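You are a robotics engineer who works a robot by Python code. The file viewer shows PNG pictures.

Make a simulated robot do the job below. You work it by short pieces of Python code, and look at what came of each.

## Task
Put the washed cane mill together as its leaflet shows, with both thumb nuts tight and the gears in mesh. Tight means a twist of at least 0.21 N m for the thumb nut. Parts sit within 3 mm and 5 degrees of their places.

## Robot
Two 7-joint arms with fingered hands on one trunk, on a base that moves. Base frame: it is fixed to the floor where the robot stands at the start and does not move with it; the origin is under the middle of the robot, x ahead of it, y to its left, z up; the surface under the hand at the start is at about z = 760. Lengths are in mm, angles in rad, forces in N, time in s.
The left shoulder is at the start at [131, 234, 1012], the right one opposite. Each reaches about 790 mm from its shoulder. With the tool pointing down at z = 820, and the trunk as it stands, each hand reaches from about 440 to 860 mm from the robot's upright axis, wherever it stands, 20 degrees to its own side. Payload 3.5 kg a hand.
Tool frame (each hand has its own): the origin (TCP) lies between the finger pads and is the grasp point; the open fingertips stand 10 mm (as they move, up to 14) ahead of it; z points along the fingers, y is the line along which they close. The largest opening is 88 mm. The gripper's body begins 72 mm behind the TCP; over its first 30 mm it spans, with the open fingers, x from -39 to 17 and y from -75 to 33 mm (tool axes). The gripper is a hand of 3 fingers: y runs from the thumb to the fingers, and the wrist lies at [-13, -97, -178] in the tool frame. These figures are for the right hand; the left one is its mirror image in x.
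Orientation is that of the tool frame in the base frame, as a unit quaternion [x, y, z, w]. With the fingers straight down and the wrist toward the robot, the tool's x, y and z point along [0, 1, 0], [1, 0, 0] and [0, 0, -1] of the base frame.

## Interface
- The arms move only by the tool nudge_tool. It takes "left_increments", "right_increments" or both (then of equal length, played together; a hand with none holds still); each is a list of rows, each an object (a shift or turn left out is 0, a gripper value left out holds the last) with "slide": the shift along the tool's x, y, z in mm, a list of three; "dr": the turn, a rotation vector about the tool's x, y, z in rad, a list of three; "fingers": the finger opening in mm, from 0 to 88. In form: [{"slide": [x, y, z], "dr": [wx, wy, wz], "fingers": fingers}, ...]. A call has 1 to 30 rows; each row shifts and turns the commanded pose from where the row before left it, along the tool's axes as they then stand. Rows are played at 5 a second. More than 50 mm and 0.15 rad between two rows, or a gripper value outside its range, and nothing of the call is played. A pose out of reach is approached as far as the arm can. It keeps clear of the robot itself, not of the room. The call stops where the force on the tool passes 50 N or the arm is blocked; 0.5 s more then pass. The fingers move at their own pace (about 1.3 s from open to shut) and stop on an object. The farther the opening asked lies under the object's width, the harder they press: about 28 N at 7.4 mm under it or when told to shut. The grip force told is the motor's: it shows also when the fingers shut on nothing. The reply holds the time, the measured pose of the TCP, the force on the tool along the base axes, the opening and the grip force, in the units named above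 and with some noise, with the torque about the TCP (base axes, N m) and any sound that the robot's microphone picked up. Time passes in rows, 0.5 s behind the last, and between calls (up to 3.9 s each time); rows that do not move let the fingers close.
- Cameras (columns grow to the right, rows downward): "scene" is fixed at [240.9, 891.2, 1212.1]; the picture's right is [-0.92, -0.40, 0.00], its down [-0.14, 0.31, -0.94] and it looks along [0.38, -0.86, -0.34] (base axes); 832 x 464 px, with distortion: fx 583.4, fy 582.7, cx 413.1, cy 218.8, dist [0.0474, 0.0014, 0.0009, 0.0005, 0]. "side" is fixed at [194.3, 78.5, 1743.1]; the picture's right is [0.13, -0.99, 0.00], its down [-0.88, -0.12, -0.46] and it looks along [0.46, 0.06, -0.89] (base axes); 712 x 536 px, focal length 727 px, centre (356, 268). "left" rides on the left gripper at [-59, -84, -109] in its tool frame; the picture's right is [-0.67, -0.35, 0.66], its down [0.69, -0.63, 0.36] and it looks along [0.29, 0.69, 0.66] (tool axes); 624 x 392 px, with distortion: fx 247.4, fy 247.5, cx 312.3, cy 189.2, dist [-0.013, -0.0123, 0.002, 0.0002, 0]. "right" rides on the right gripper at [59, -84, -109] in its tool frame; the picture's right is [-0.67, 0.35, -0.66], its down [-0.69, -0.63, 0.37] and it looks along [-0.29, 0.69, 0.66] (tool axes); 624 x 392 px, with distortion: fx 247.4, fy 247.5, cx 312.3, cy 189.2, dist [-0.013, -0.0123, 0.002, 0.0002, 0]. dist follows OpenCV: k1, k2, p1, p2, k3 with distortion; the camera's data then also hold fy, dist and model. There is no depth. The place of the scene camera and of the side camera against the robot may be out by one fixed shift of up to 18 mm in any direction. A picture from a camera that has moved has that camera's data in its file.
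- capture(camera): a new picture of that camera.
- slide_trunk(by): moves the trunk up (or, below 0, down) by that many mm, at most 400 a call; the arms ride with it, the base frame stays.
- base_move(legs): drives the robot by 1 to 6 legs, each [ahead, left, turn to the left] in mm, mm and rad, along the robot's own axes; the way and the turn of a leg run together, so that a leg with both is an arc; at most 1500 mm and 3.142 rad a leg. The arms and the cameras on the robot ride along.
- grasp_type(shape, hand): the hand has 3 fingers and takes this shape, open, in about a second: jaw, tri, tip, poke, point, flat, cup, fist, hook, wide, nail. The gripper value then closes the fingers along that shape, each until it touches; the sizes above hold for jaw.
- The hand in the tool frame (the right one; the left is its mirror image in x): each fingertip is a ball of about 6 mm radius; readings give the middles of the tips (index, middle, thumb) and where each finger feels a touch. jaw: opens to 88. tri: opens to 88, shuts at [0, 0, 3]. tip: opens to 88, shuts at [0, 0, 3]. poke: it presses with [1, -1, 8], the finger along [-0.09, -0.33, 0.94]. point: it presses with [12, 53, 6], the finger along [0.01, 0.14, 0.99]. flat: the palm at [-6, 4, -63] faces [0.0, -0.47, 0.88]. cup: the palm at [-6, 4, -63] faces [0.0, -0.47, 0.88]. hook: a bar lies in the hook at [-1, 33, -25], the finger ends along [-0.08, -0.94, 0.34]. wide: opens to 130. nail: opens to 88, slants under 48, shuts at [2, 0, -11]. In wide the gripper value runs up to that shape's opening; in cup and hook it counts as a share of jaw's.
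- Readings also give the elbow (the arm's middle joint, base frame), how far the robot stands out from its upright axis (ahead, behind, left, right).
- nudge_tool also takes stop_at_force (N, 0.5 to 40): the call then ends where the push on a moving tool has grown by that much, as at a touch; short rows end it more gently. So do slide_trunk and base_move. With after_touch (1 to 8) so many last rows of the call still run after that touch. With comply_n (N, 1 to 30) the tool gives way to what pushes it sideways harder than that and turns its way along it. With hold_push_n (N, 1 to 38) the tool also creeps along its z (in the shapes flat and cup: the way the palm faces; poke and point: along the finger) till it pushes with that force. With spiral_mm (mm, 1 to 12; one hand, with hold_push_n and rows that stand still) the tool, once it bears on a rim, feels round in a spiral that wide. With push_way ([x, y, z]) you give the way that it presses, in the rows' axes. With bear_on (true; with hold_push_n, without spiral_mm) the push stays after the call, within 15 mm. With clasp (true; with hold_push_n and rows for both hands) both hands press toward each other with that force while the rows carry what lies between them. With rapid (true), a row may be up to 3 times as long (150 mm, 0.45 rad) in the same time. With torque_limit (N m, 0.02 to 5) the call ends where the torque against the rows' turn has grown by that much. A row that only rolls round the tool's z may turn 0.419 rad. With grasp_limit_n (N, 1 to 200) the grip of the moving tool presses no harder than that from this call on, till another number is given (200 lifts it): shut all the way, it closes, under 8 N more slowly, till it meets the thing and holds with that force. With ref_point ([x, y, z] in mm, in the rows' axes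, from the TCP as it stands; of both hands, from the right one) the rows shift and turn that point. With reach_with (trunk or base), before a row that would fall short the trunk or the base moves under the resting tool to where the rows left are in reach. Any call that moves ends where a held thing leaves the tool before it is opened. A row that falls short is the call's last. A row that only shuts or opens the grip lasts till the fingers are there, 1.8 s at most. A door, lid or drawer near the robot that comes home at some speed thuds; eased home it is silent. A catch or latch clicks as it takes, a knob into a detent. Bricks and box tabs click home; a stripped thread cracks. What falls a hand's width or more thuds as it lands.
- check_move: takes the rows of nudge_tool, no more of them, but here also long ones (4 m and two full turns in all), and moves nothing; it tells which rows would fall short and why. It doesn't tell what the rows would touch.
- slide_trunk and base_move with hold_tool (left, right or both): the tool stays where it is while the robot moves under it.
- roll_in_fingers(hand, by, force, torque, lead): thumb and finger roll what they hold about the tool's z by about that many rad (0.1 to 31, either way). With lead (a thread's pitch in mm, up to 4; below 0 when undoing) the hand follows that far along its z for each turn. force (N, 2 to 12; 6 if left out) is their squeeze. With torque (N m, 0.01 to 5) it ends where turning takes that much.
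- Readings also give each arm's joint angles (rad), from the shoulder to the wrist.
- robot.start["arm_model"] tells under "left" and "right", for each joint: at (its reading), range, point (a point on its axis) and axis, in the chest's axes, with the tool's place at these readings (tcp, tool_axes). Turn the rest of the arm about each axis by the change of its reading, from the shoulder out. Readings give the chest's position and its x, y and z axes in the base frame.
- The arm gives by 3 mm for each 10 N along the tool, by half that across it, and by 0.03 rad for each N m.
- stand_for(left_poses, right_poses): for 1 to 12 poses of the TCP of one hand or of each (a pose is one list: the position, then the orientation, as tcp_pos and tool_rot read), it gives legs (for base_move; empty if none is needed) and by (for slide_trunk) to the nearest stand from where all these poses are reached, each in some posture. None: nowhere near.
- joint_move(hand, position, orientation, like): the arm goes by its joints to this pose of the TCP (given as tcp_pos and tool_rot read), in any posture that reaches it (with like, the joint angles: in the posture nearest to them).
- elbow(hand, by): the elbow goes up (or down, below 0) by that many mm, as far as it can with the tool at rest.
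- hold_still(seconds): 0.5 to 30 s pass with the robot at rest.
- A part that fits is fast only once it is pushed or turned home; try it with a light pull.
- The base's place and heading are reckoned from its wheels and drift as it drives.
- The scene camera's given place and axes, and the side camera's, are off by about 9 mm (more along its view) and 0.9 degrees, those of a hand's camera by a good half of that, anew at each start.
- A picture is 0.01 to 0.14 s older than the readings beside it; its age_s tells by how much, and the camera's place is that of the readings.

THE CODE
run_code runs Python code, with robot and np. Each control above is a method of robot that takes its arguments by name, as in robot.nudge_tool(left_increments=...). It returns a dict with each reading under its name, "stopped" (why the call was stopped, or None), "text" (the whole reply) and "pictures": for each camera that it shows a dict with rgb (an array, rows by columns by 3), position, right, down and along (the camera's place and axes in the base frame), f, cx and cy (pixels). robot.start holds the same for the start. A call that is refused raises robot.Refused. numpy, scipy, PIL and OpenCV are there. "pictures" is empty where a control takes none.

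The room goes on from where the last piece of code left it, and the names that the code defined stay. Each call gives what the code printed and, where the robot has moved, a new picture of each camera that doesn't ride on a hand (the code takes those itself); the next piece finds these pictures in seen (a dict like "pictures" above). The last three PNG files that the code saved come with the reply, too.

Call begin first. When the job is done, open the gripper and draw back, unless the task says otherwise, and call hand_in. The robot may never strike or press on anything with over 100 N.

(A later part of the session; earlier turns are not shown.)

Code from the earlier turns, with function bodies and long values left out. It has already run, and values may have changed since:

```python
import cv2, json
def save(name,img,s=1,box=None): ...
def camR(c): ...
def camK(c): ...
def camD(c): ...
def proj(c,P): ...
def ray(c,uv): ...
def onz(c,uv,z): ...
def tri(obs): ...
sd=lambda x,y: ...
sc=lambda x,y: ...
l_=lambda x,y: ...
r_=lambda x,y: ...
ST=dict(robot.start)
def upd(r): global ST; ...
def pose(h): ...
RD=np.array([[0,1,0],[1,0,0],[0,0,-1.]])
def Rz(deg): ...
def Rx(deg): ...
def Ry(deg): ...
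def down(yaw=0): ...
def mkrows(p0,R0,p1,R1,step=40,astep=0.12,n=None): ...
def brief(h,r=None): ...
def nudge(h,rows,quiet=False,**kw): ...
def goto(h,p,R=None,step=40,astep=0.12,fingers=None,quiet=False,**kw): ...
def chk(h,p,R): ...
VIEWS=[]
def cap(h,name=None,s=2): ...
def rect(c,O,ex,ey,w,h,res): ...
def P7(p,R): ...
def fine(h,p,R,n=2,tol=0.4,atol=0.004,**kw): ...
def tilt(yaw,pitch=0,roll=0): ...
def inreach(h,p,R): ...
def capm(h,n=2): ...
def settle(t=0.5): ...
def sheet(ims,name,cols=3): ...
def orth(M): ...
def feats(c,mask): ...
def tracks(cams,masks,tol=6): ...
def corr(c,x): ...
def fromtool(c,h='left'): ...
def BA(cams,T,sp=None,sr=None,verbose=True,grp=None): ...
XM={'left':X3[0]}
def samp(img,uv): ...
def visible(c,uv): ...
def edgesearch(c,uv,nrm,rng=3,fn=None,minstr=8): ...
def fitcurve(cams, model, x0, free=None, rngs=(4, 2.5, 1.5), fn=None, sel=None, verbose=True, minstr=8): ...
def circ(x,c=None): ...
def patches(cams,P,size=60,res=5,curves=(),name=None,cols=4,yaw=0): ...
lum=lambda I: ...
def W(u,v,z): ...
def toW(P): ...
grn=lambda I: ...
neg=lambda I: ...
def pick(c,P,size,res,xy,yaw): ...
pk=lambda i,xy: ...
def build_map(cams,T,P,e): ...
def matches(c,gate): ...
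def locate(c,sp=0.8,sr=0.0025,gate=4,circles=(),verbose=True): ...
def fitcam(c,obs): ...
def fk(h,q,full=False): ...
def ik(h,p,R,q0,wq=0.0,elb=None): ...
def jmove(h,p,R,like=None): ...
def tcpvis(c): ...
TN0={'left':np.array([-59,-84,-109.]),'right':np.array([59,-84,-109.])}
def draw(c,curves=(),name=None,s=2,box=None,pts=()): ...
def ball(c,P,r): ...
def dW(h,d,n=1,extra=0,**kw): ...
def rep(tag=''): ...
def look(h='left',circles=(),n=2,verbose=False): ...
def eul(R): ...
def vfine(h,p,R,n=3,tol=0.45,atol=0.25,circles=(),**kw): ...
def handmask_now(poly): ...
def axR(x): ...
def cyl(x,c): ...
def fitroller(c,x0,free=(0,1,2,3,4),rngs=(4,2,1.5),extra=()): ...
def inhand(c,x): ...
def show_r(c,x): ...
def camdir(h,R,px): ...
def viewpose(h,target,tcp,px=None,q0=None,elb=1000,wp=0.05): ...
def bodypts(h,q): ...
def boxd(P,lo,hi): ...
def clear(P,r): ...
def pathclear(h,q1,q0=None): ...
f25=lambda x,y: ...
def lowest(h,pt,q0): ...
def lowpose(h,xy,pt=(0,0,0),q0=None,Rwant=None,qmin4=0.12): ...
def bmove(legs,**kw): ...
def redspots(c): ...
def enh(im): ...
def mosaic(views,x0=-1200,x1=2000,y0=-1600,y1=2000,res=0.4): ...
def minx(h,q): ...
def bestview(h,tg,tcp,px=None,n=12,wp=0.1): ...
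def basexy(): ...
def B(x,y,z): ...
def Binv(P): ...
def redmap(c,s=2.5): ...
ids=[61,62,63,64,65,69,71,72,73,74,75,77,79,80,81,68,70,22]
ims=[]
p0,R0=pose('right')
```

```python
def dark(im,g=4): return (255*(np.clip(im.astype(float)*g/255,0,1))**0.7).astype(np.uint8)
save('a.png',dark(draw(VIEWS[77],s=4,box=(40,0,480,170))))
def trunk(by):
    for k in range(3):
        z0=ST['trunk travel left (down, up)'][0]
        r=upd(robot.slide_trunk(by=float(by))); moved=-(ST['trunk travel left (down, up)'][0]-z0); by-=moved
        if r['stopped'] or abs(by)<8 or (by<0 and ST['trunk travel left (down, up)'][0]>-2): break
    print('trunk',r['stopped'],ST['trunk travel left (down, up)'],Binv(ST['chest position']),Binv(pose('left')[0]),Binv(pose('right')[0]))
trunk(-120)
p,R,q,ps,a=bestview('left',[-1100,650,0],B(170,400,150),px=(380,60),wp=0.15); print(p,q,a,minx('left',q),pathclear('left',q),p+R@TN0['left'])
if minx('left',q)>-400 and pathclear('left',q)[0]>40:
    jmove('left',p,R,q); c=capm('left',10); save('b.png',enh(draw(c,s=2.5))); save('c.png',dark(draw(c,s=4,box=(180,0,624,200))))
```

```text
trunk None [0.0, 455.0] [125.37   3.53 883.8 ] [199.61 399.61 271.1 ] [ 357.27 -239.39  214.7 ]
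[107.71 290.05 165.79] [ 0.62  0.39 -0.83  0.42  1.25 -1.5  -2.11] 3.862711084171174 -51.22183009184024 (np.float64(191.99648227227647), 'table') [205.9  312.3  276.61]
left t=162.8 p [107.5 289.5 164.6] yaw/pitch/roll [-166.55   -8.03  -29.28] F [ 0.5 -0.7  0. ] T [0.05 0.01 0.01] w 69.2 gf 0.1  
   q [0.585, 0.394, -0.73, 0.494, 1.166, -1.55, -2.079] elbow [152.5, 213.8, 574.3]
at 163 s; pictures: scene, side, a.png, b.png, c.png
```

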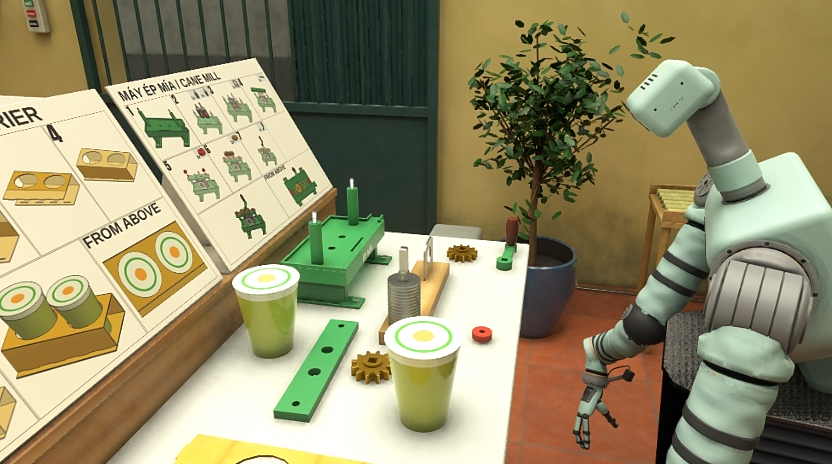

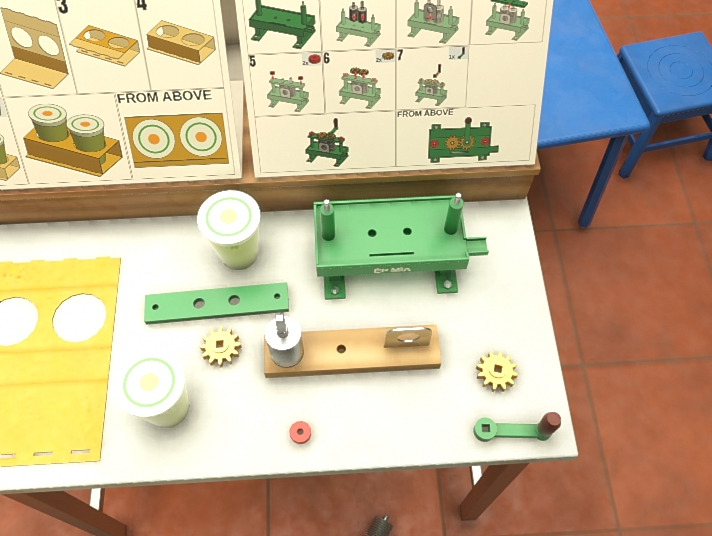

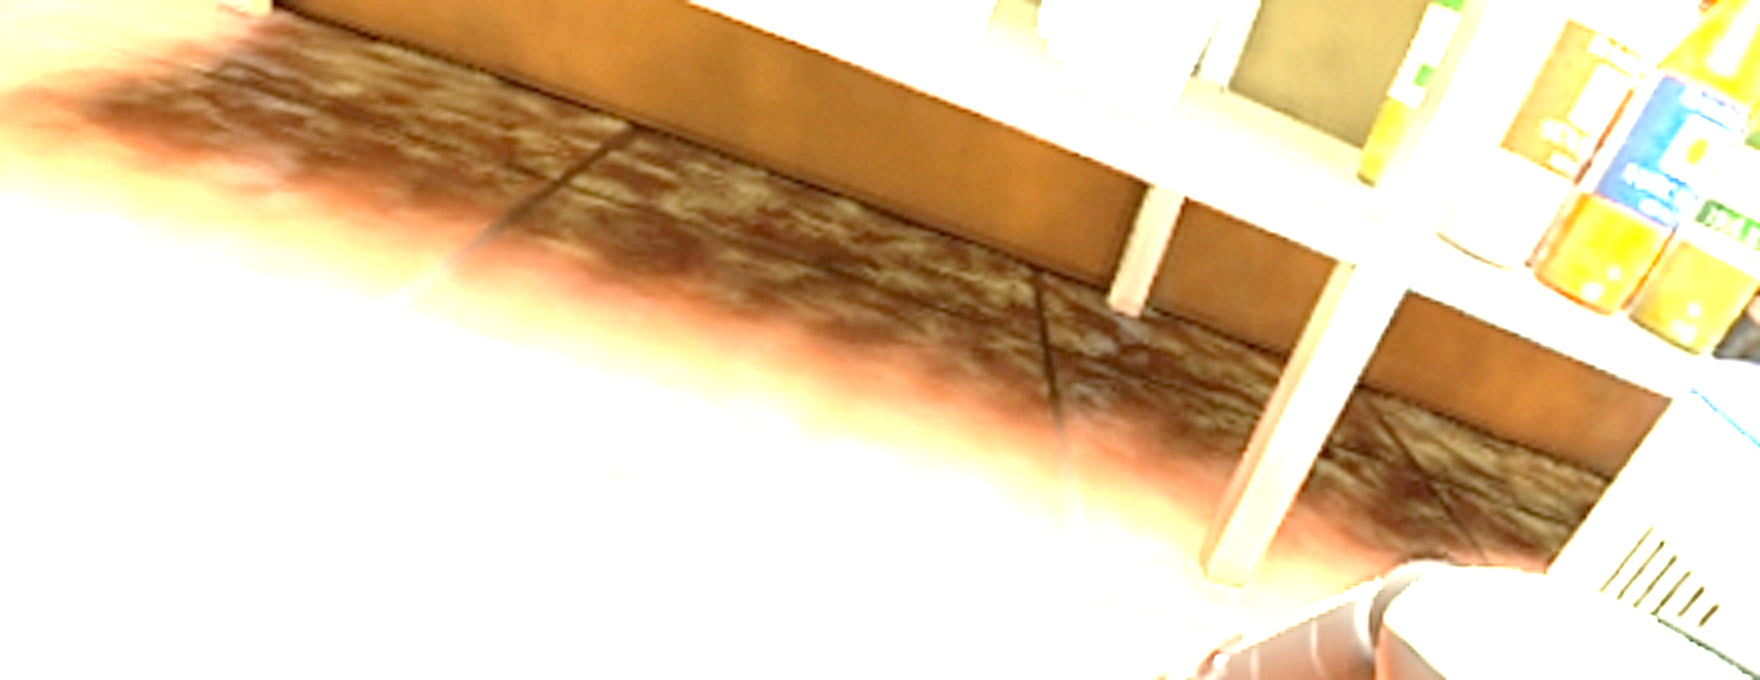

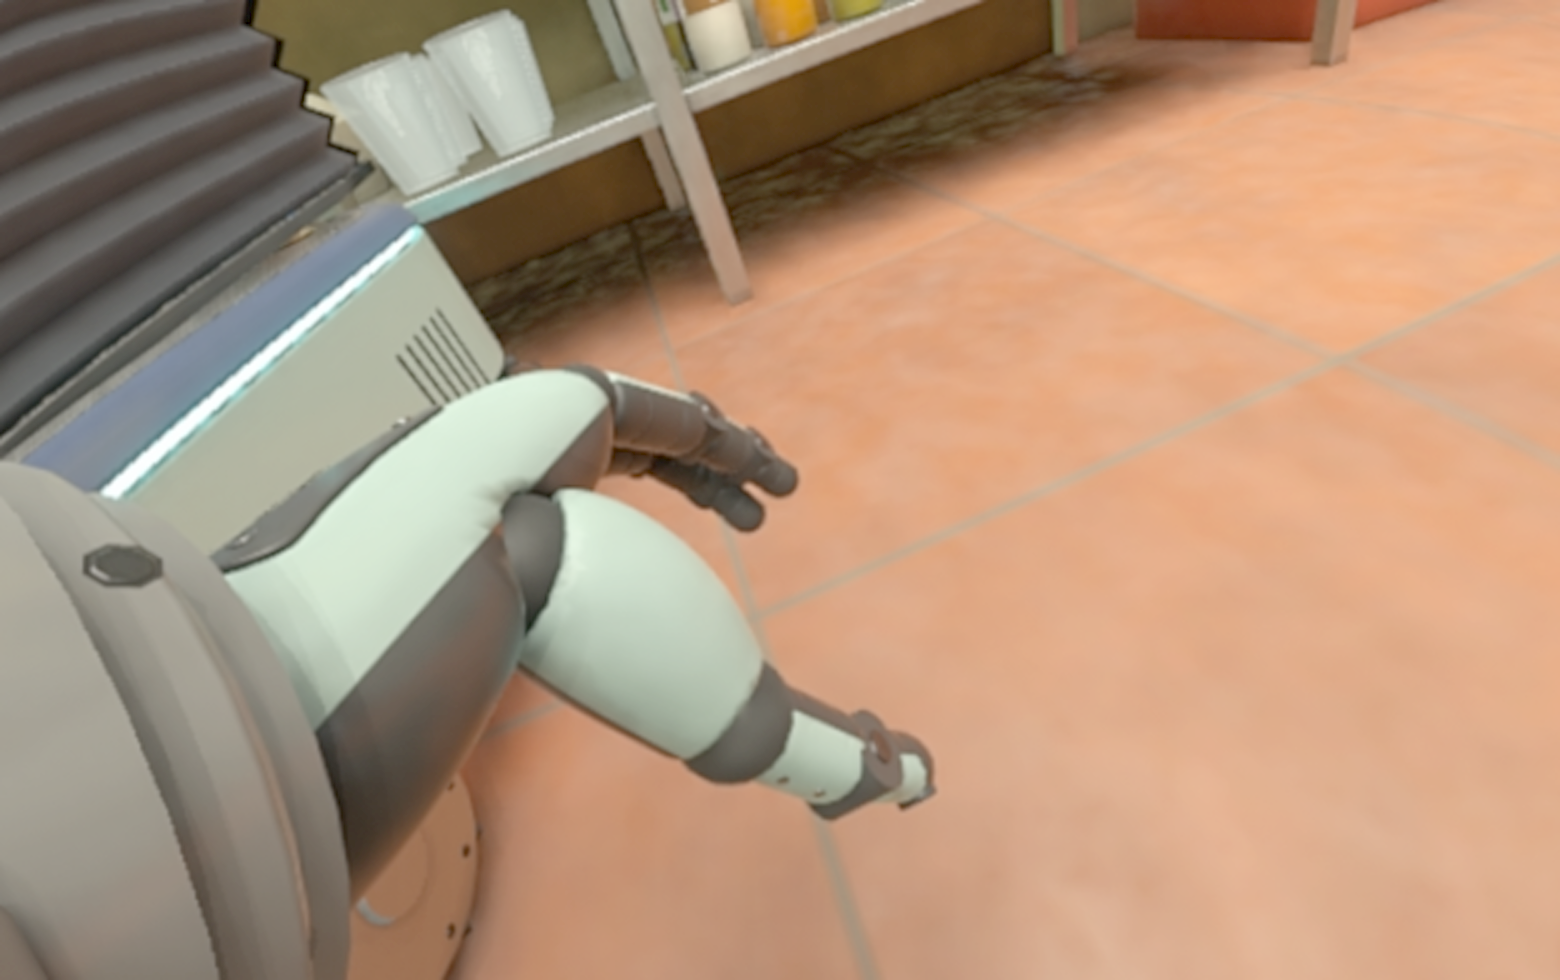

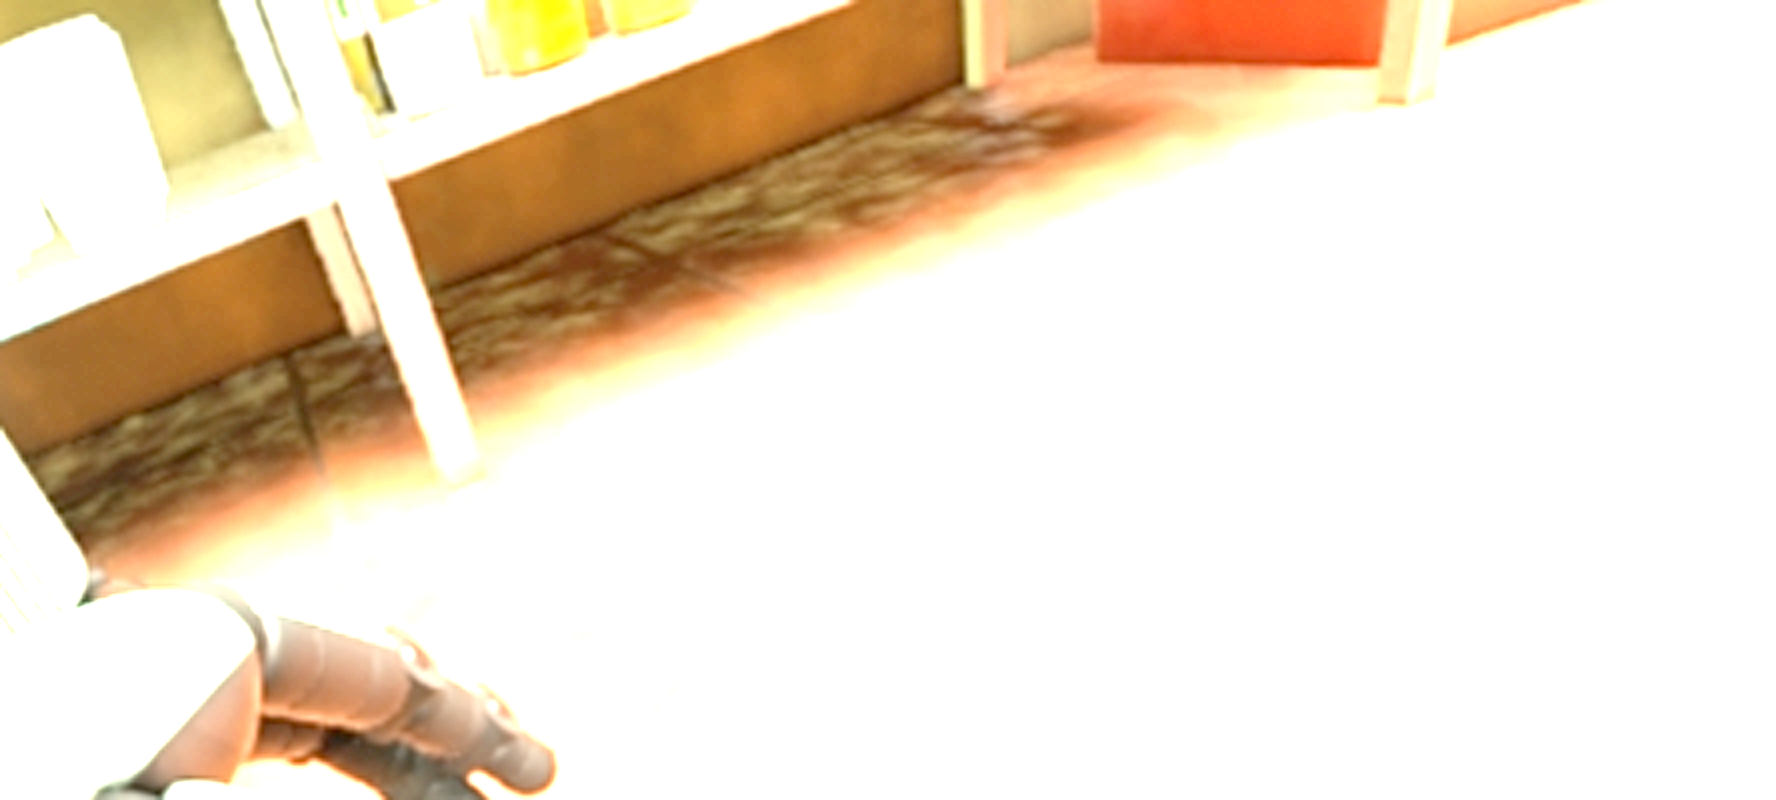

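```python
trunk(110)
ims=[]
for h,tg,tcp in [('right',B(0,0,660),B(260,-400,800)),('left',B(0,0,660),B(200,400,850))]:
    p,R,q,ps,a=bestview(h,tg,tcp); print(p,q,a,minx(h,q),pathclear(h,q),p+R@TN0[h])
    if minx(h,q)<-400 or pathclear(h,q)[0]<40: continue
    try: jmove(h,p,R,q)
    except robot.Refused as e: print(e); continue
    c=capm(h,4); im=draw(c,s=2); save('v%d.png'%len(ims),enh(im)); ims.append(im)
```

```text
trunk None [-110.0, 345.0] [  66.17    4.76 1019.9 ] [254.62 397.69 322.7 ] [ 357.38 -238.5   321.6 ]
[ 193.39 -506.19  802.61] [1.69 0.34 2.17 1.71 0.01 2.42 0.91] 0.9443616400872141 -5.893600476040952 (np.float64(187.07808118997528), 'crank') [ 311.66 -542.41  886.97]
right t=167.3 p [ 194.1 -506.6  803.4] yaw/pitch/roll [ 77.69  75.23 113.02] F [0.2 0.9 0.2] T [-0.01 -0.01  0.01] w 87.7 gf 0.0  
   q [1.684, 0.33, 2.164, 1.721, 0.007, 2.421, 0.894] elbow [354.1, -368.7, 957.2]
[143.75 295.65 846.82] [ 0.49  2.14 -1.3   1.87 -2.41 -2.23 -2.51] 0.9252403685316477 -10.184590263540734 (np.float64(-50.0), 'table') [141.62 444.57 831.38]
at 167 s; pictures: scene, side, v0.png
```

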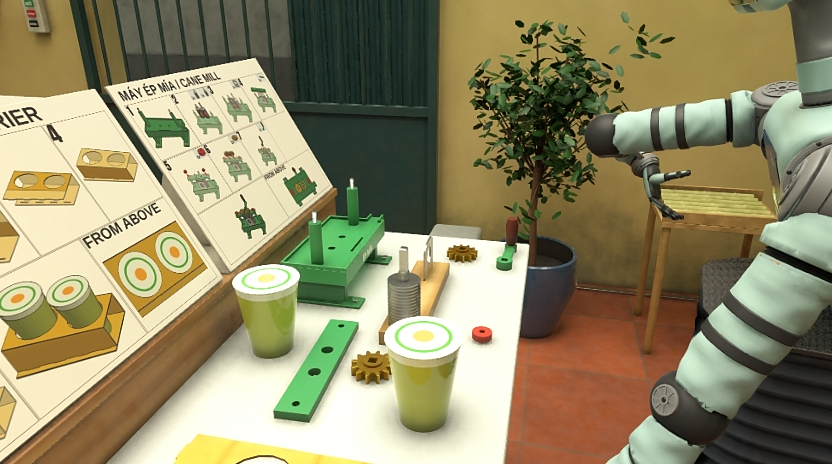

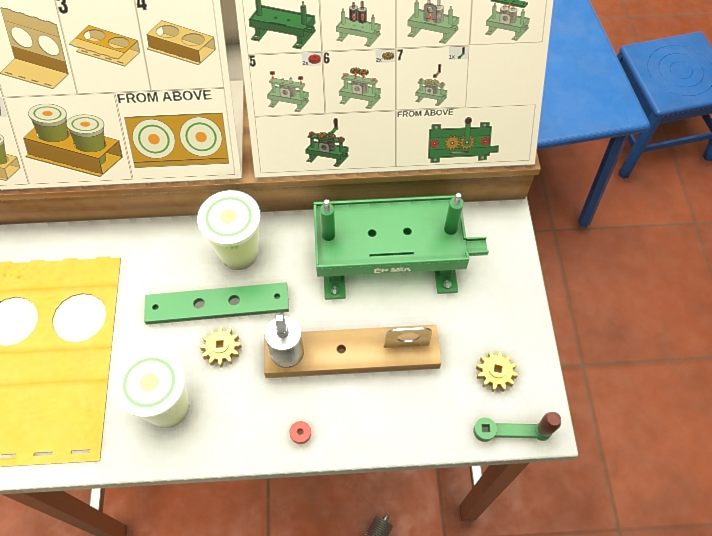

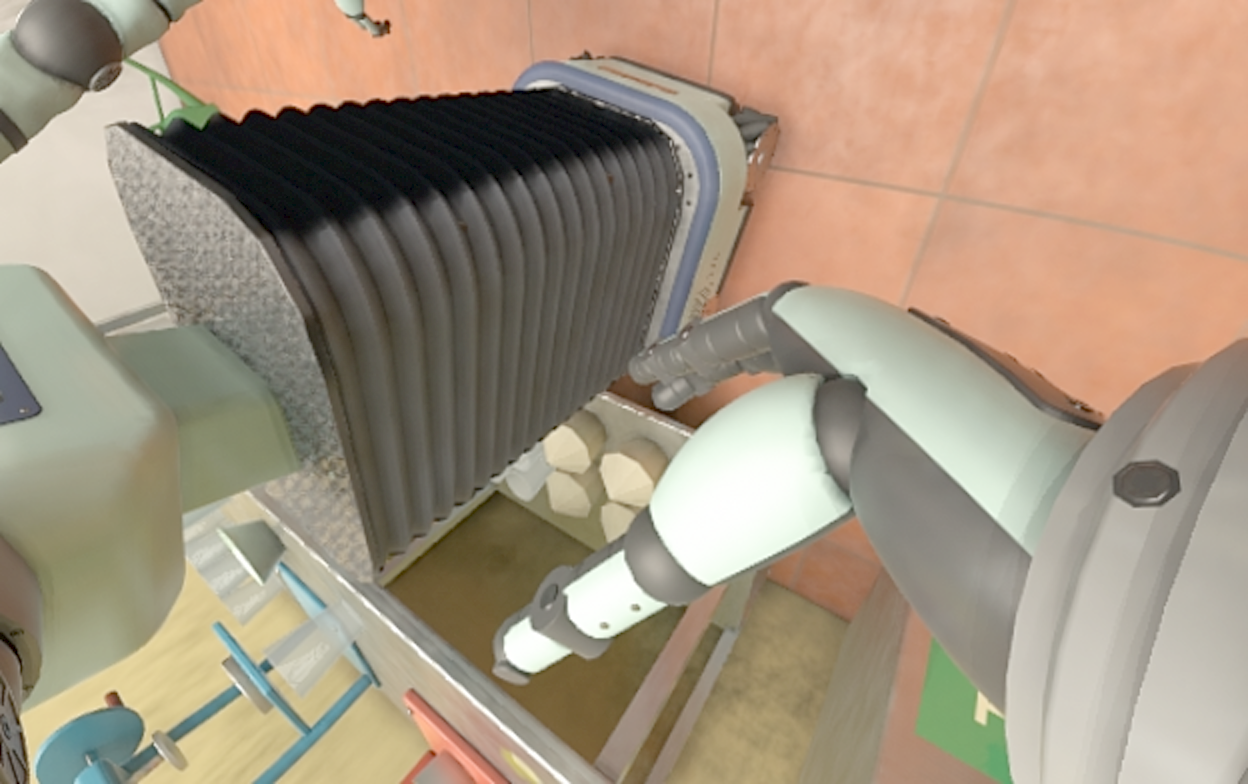

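```python
v=corr(VIEWS[74],XM['right'])
for nm,xy in {'pot':(1160,305),'box':(1005,250),'box2':(1085,258),'bluestool':(697,283),'bluestool2':(767,245),'bluetable':(553,333),'stoolA':(470,380),'stoolA2':(285,438),'leg':(587,375),'canerack':(1417,362),'gate':(900,215),'corner':(575,180)}.items(): print(nm,onz(v,f25(*xy),0).round(0))
QT={'right':np.array([0.75,0.12,-1.3,0.7,-0.5,0.9,-0.8]),'left':np.array([0.75,0.12,-1.3,0.7,0.5,-0.9,-0.8])}
for h,tg,tcp in [('right',B(1500,-100,0),B(300,-260,380)),('left',B(1500,400,0),B(300,260,380))]:
    p,R,q,ps,a=bestview(h,tg,tcp); print(Binv(p),q,a,minx(h,q),pathclear(h,q),Binv(ps[3]),Binv(ps[5]))
    if minx(h,q)<-400 or pathclear(h,q)[0]<40: continue
    try: jmove(h,p,R,q)
    except robot.Refused as e: print(e); continue
print(ST['stands out'])
```

```text
pot [  608. -1091.     0.]
box [ 1114. -1241.     0.]
box2 [  926. -1319.     0.]
bluestool [1389. -446.    0.]
bluestool2 [1617. -797.    0.]
bluetable [1261.  -55.    0.]
stoolA [1117.  130.    0.]
stoolA2 [1074.  398.    0.]
leg [1005.  -37.    0.]
canerack [  200. -1136.     0.]
gate [ 1687. -1396.     0.]
corner [3753. -916.    0.]
[ 300.08 -260.01  380.02] [-0.08  0.24 -0.32  0.92  0.32  0.74  1.11] 0.024147187572133133 -113.28980944656465 (np.float64(201.00766649034227), 'crank') [   9.53 -301.75  727.66] [ 116.33 -288.2   461.27]
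right t=171.2 p [ 236.1 -368.3  378.5] yaw/pitch/roll [-55.18  10.74  64.71] F [ 0.2 -0.8  0.4] T [-0.02  0.01 -0.02] w 87.7 gf 0.1  
   q [-0.087, 0.251, -0.337, 0.934, 0.339, 0.744, 1.1] elbow [-57.1, -407.6, 728.6]
[300.03 259.94 379.87] [ 0.51  0.38 -1.96  0.88 -0.03 -1.98 -2.18] 0.02769418695160733 -11.12040298383441 (np.float64(129.2870792365528), 'table') [158.63 318.62 721.97] [114.34 224.98 453.94]
left t=173.2 p [239.6 150.  380.1] yaw/pitch/roll [ 50.64 -25.94 -39.2 ] F [ 0.9  0.6 -0.5] T [ 0.01 -0.05  0.  ] w 69.2 gf 0.1  
   q [0.504, 0.391, -1.948, 0.902, -0.035, -1.993, -2.187] elbow [99.6, 218.4, 718.5]
[343.0, 254.0, 396.0, 370.0]
at 173 s; pictures: scene, side
```

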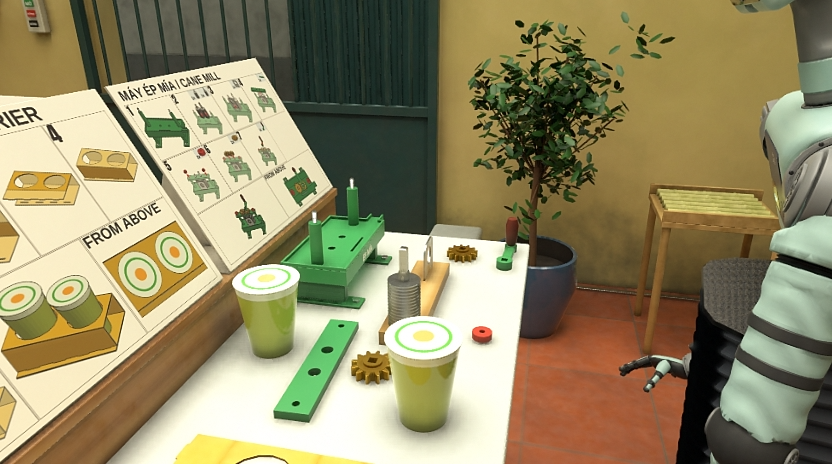

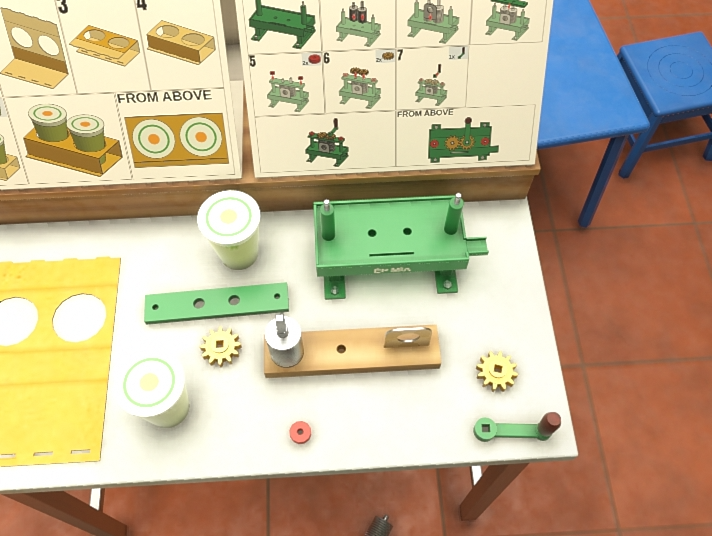

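```python
bmove([[150,-500,0]])
n0=len(VIEWS)
capm('left',4);capm('right',4)
bmove([[0,0,0.5]]); capm('left',4);capm('right',4)
bmove([[0,0,-1.1]]); capm('left',4);capm('right',4)
for k in range(3): sheet([draw(VIEWS[n0+2*k+j],s=2.2) for j in (0,1)],'v%d.png'%k,1)
```

```text
base [74.8, -603.7, -0.008] stop None [343.0, 251.0, 395.0, 370.0]
base [76.4, -601.1, 0.501] stop None [343.0, 257.0, 396.0, 369.0]
base [78.5, -605.6, -0.569] stop None [343.0, 260.0, 395.0, 370.0]
at 181 s; pictures: scene, side, v0.png, v1.png, v2.png
```

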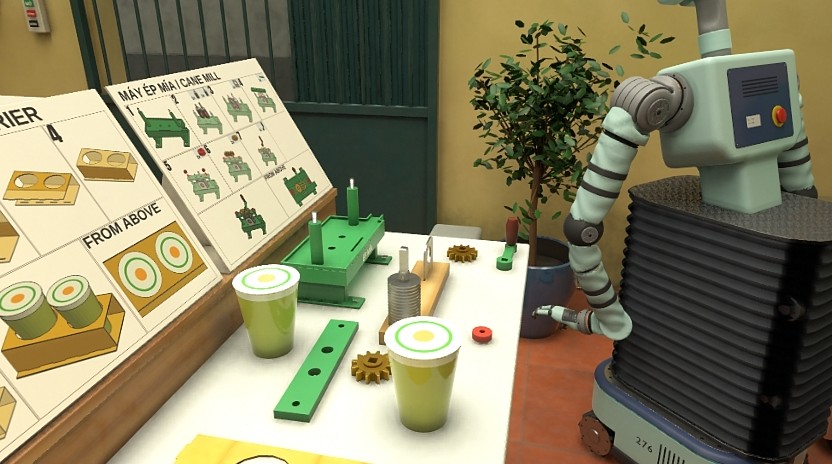

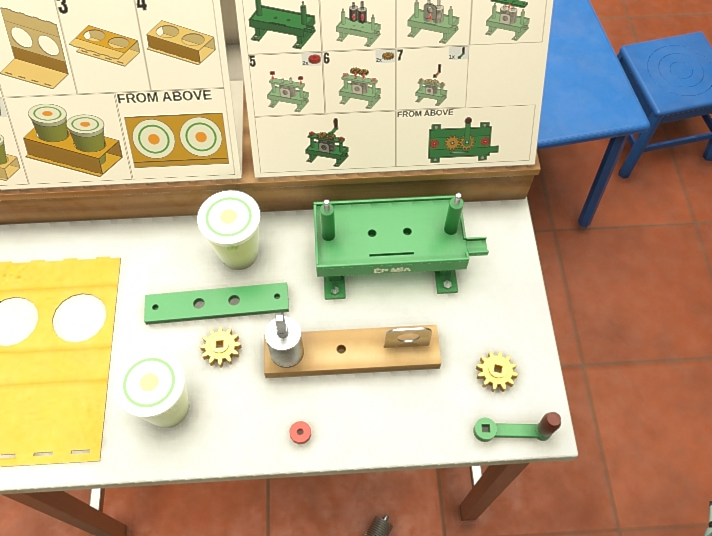

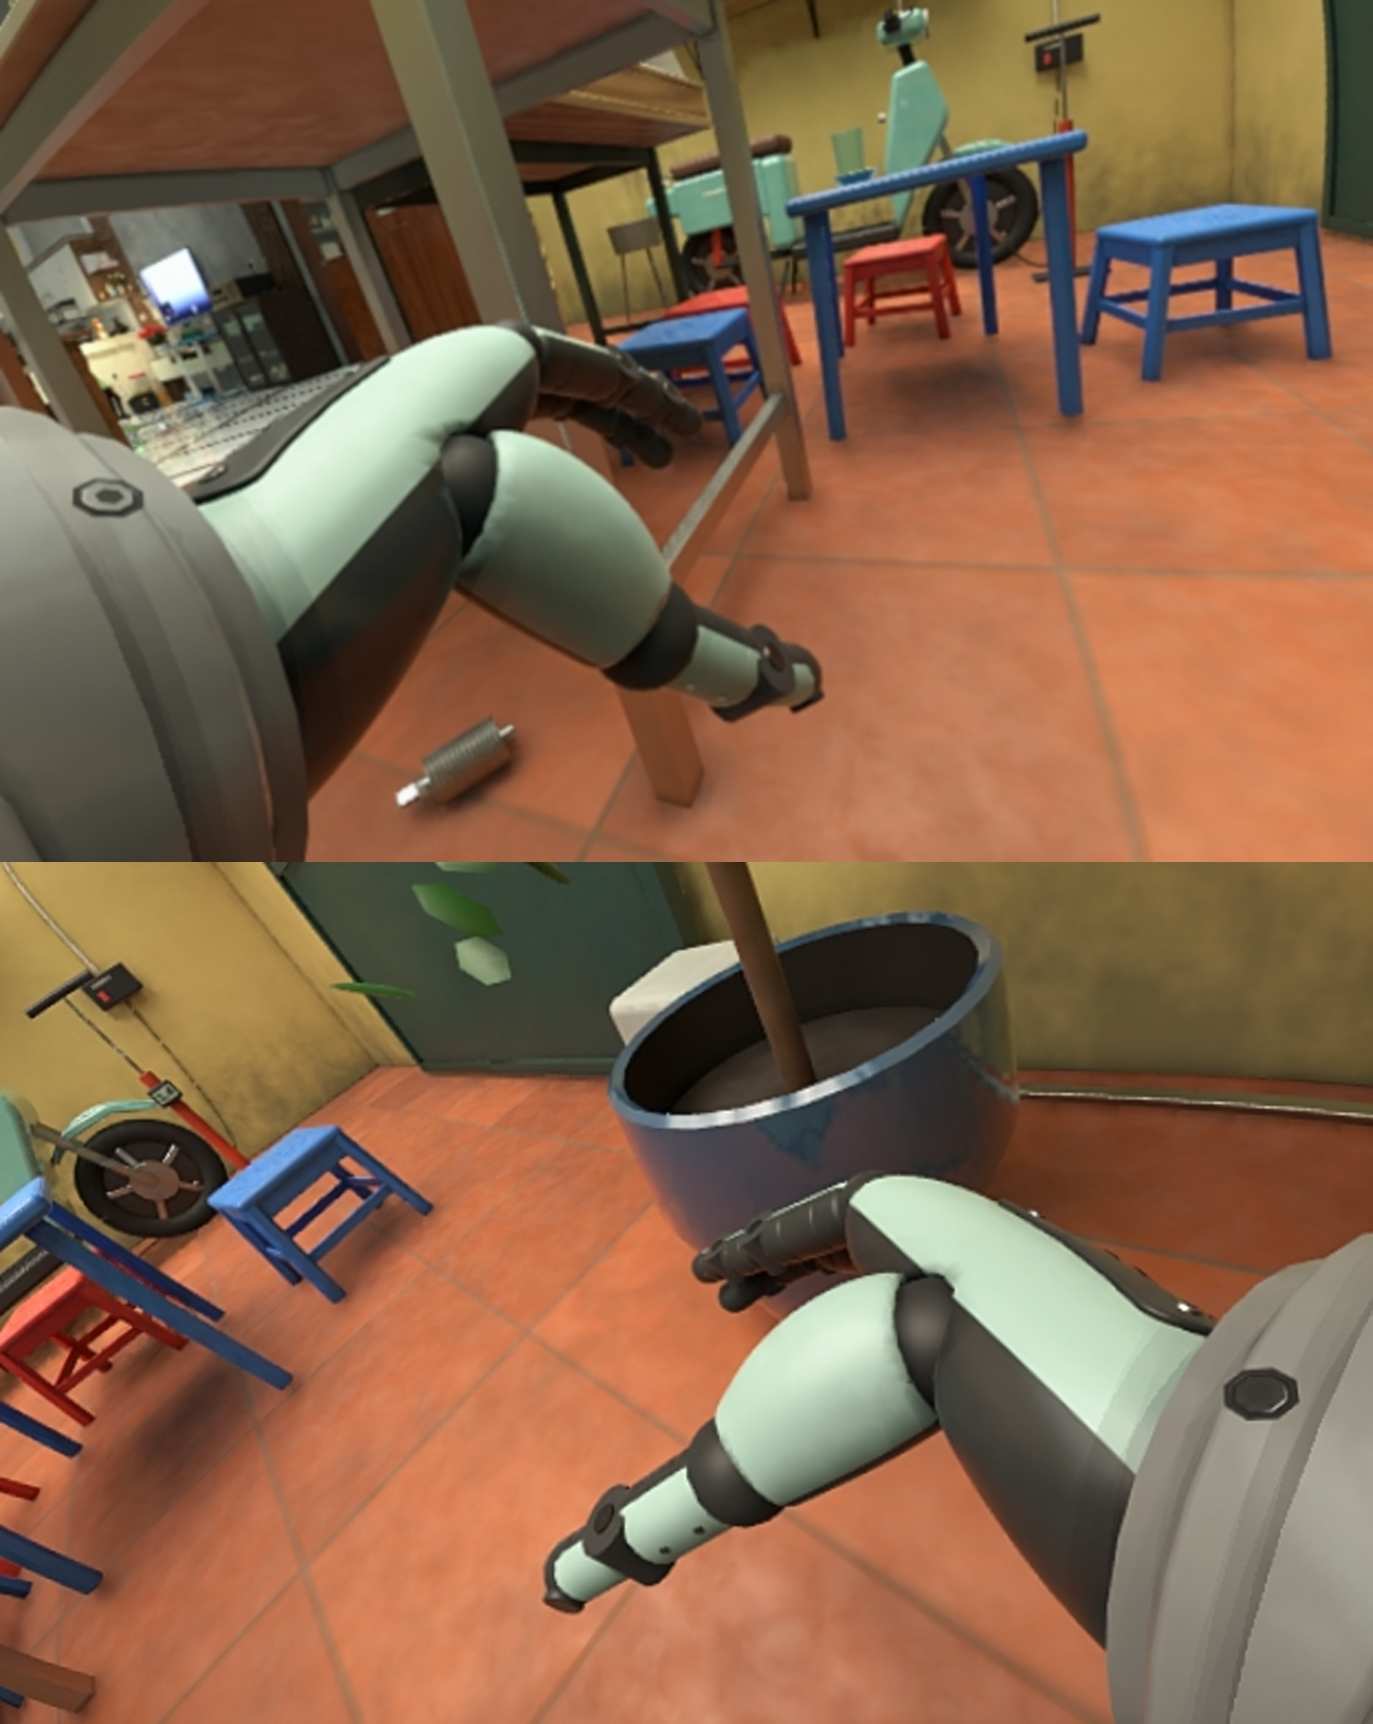

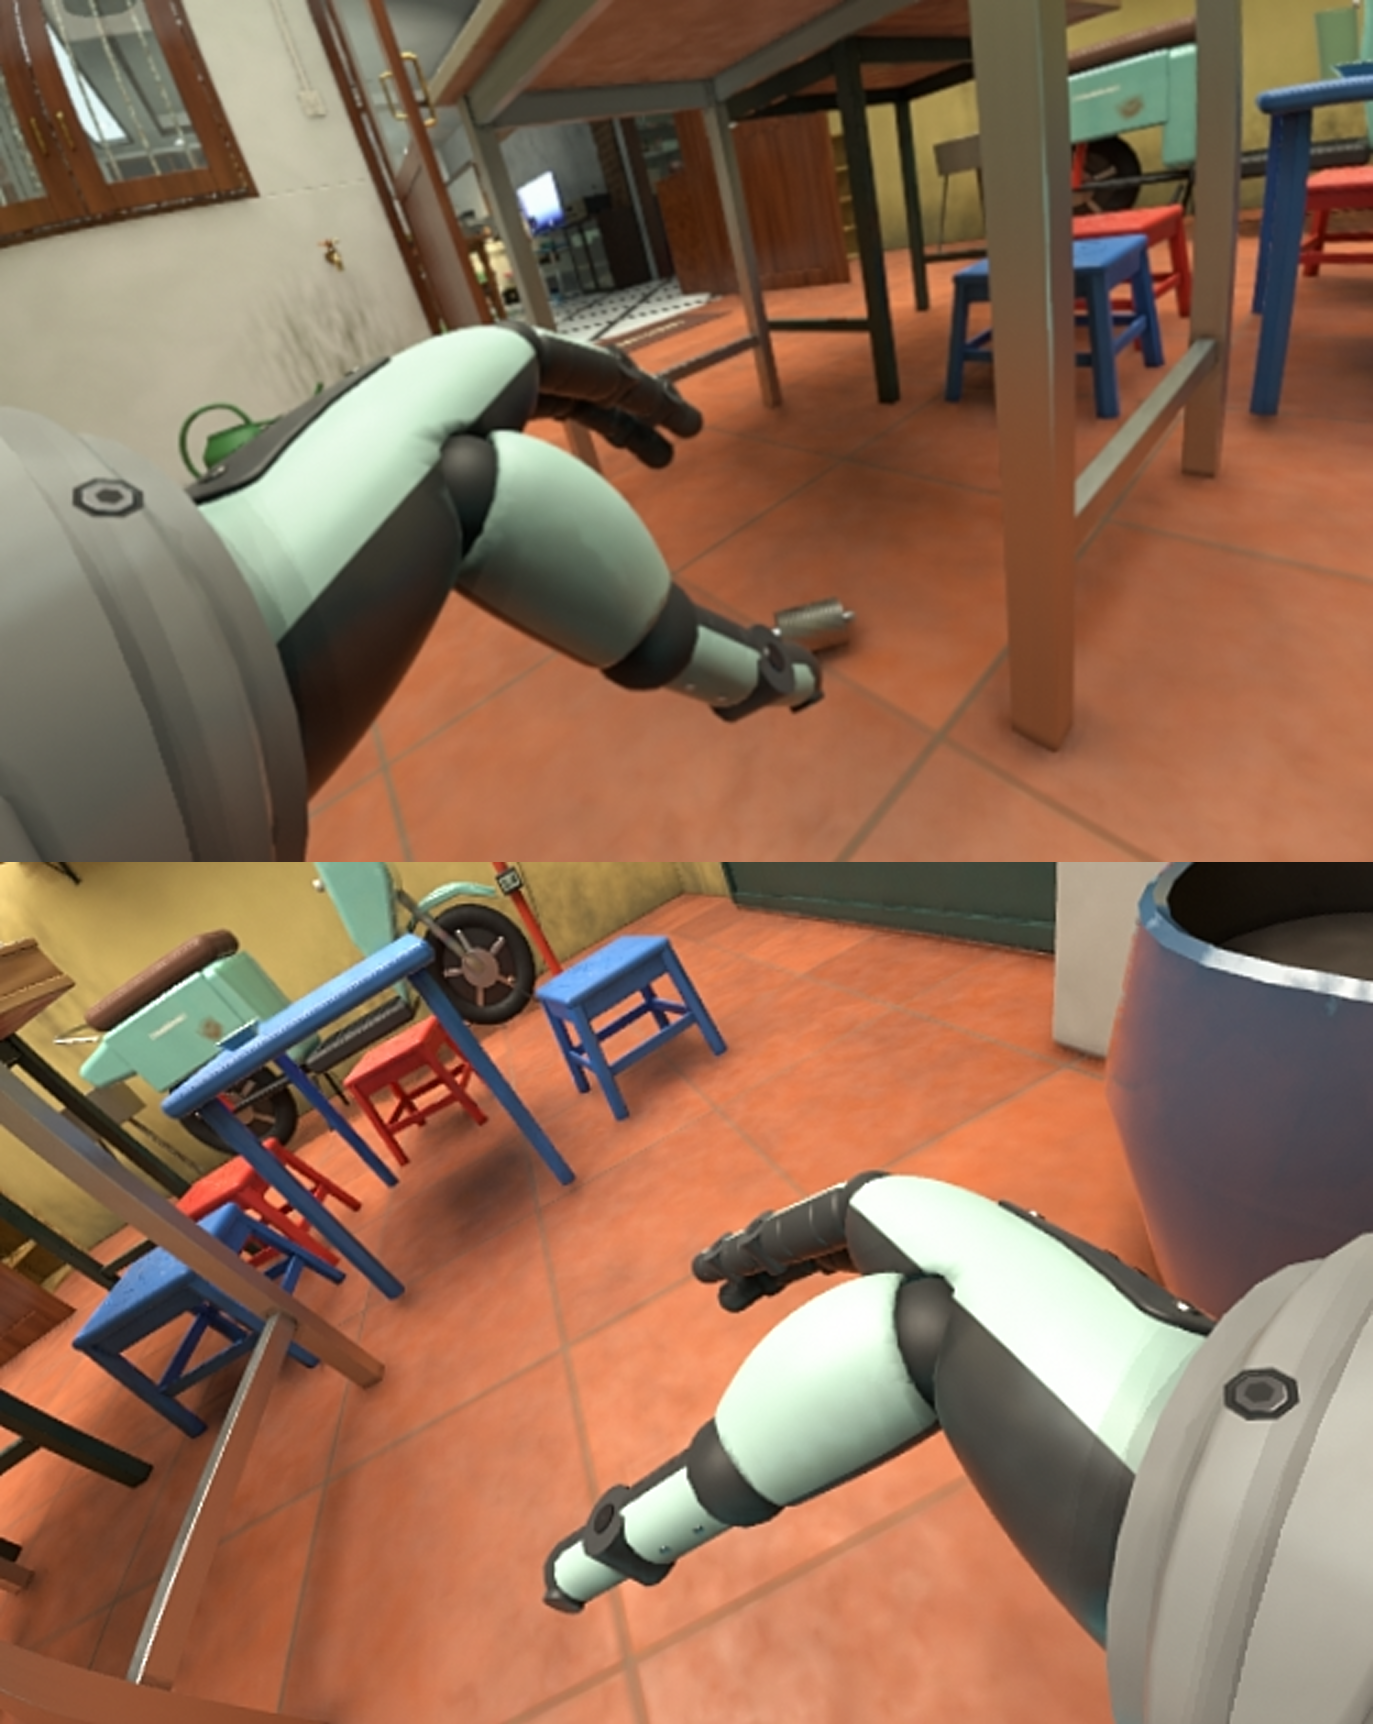

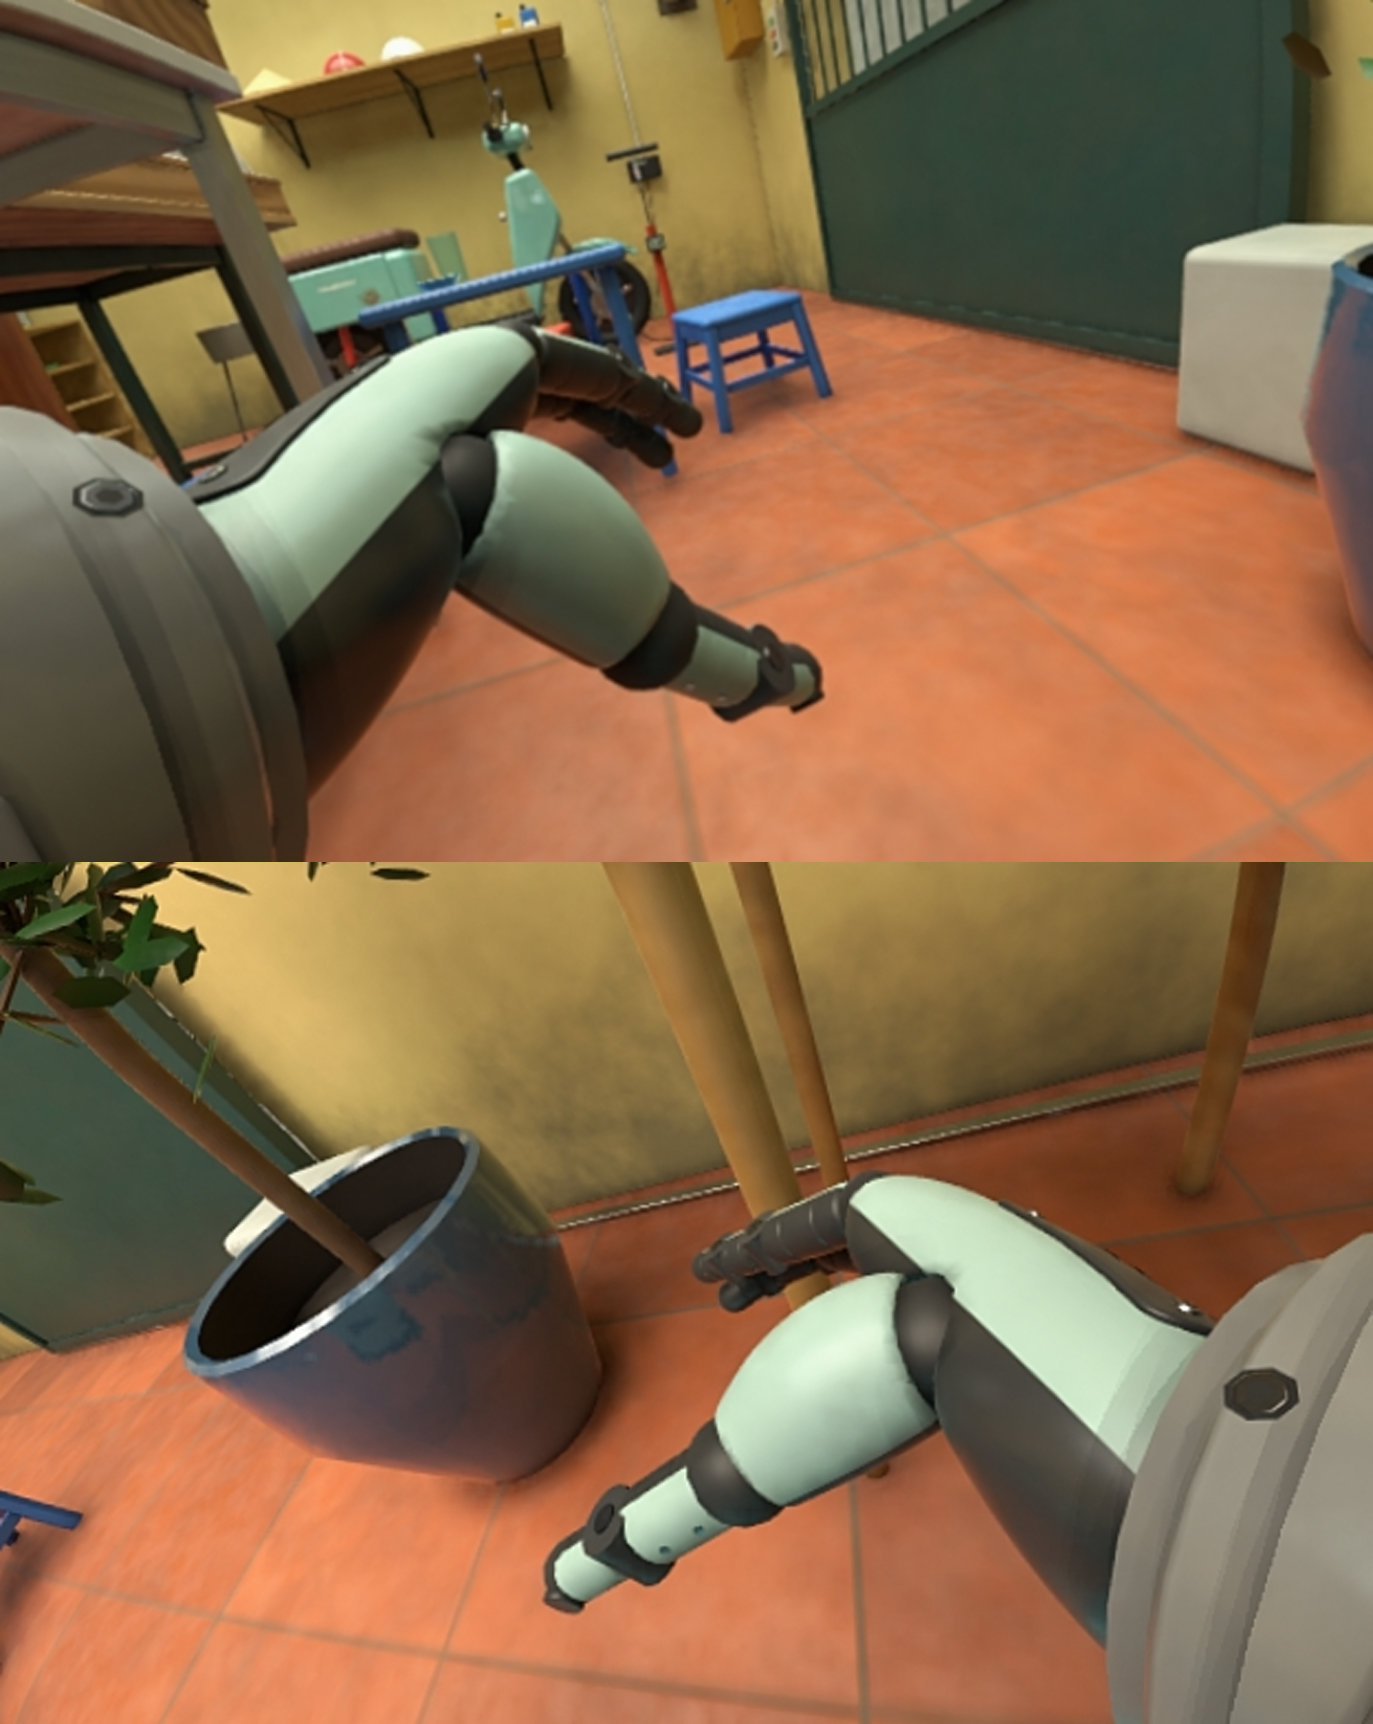

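```python
bmove([[0,0,0.569+1.75]]); n0=len(VIEWS); capm('left',4);capm('right',4)
bmove([[700,0,0]]); capm('left',4);capm('right',4)
bmove([[650,0,0]]); capm('left',6);capm('right',6)
for k in range(3): sheet([draw(VIEWS[n0+2*k+j],s=2.2) for j in (0,1)],'v%d.png'%k,1)
```

```text
base [76.3, -602.4, 1.722] stop None [343.0, 257.0, 395.0, 370.0]
base [-35.4, 93.3, 1.749] stop None [342.0, 264.0, 395.0, 370.0]
base [-148.0, 763.5, 1.753] stop None [343.0, 256.0, 396.0, 370.0]
at 194 s; pictures: scene, side, v0.png, v1.png, v2.png
```

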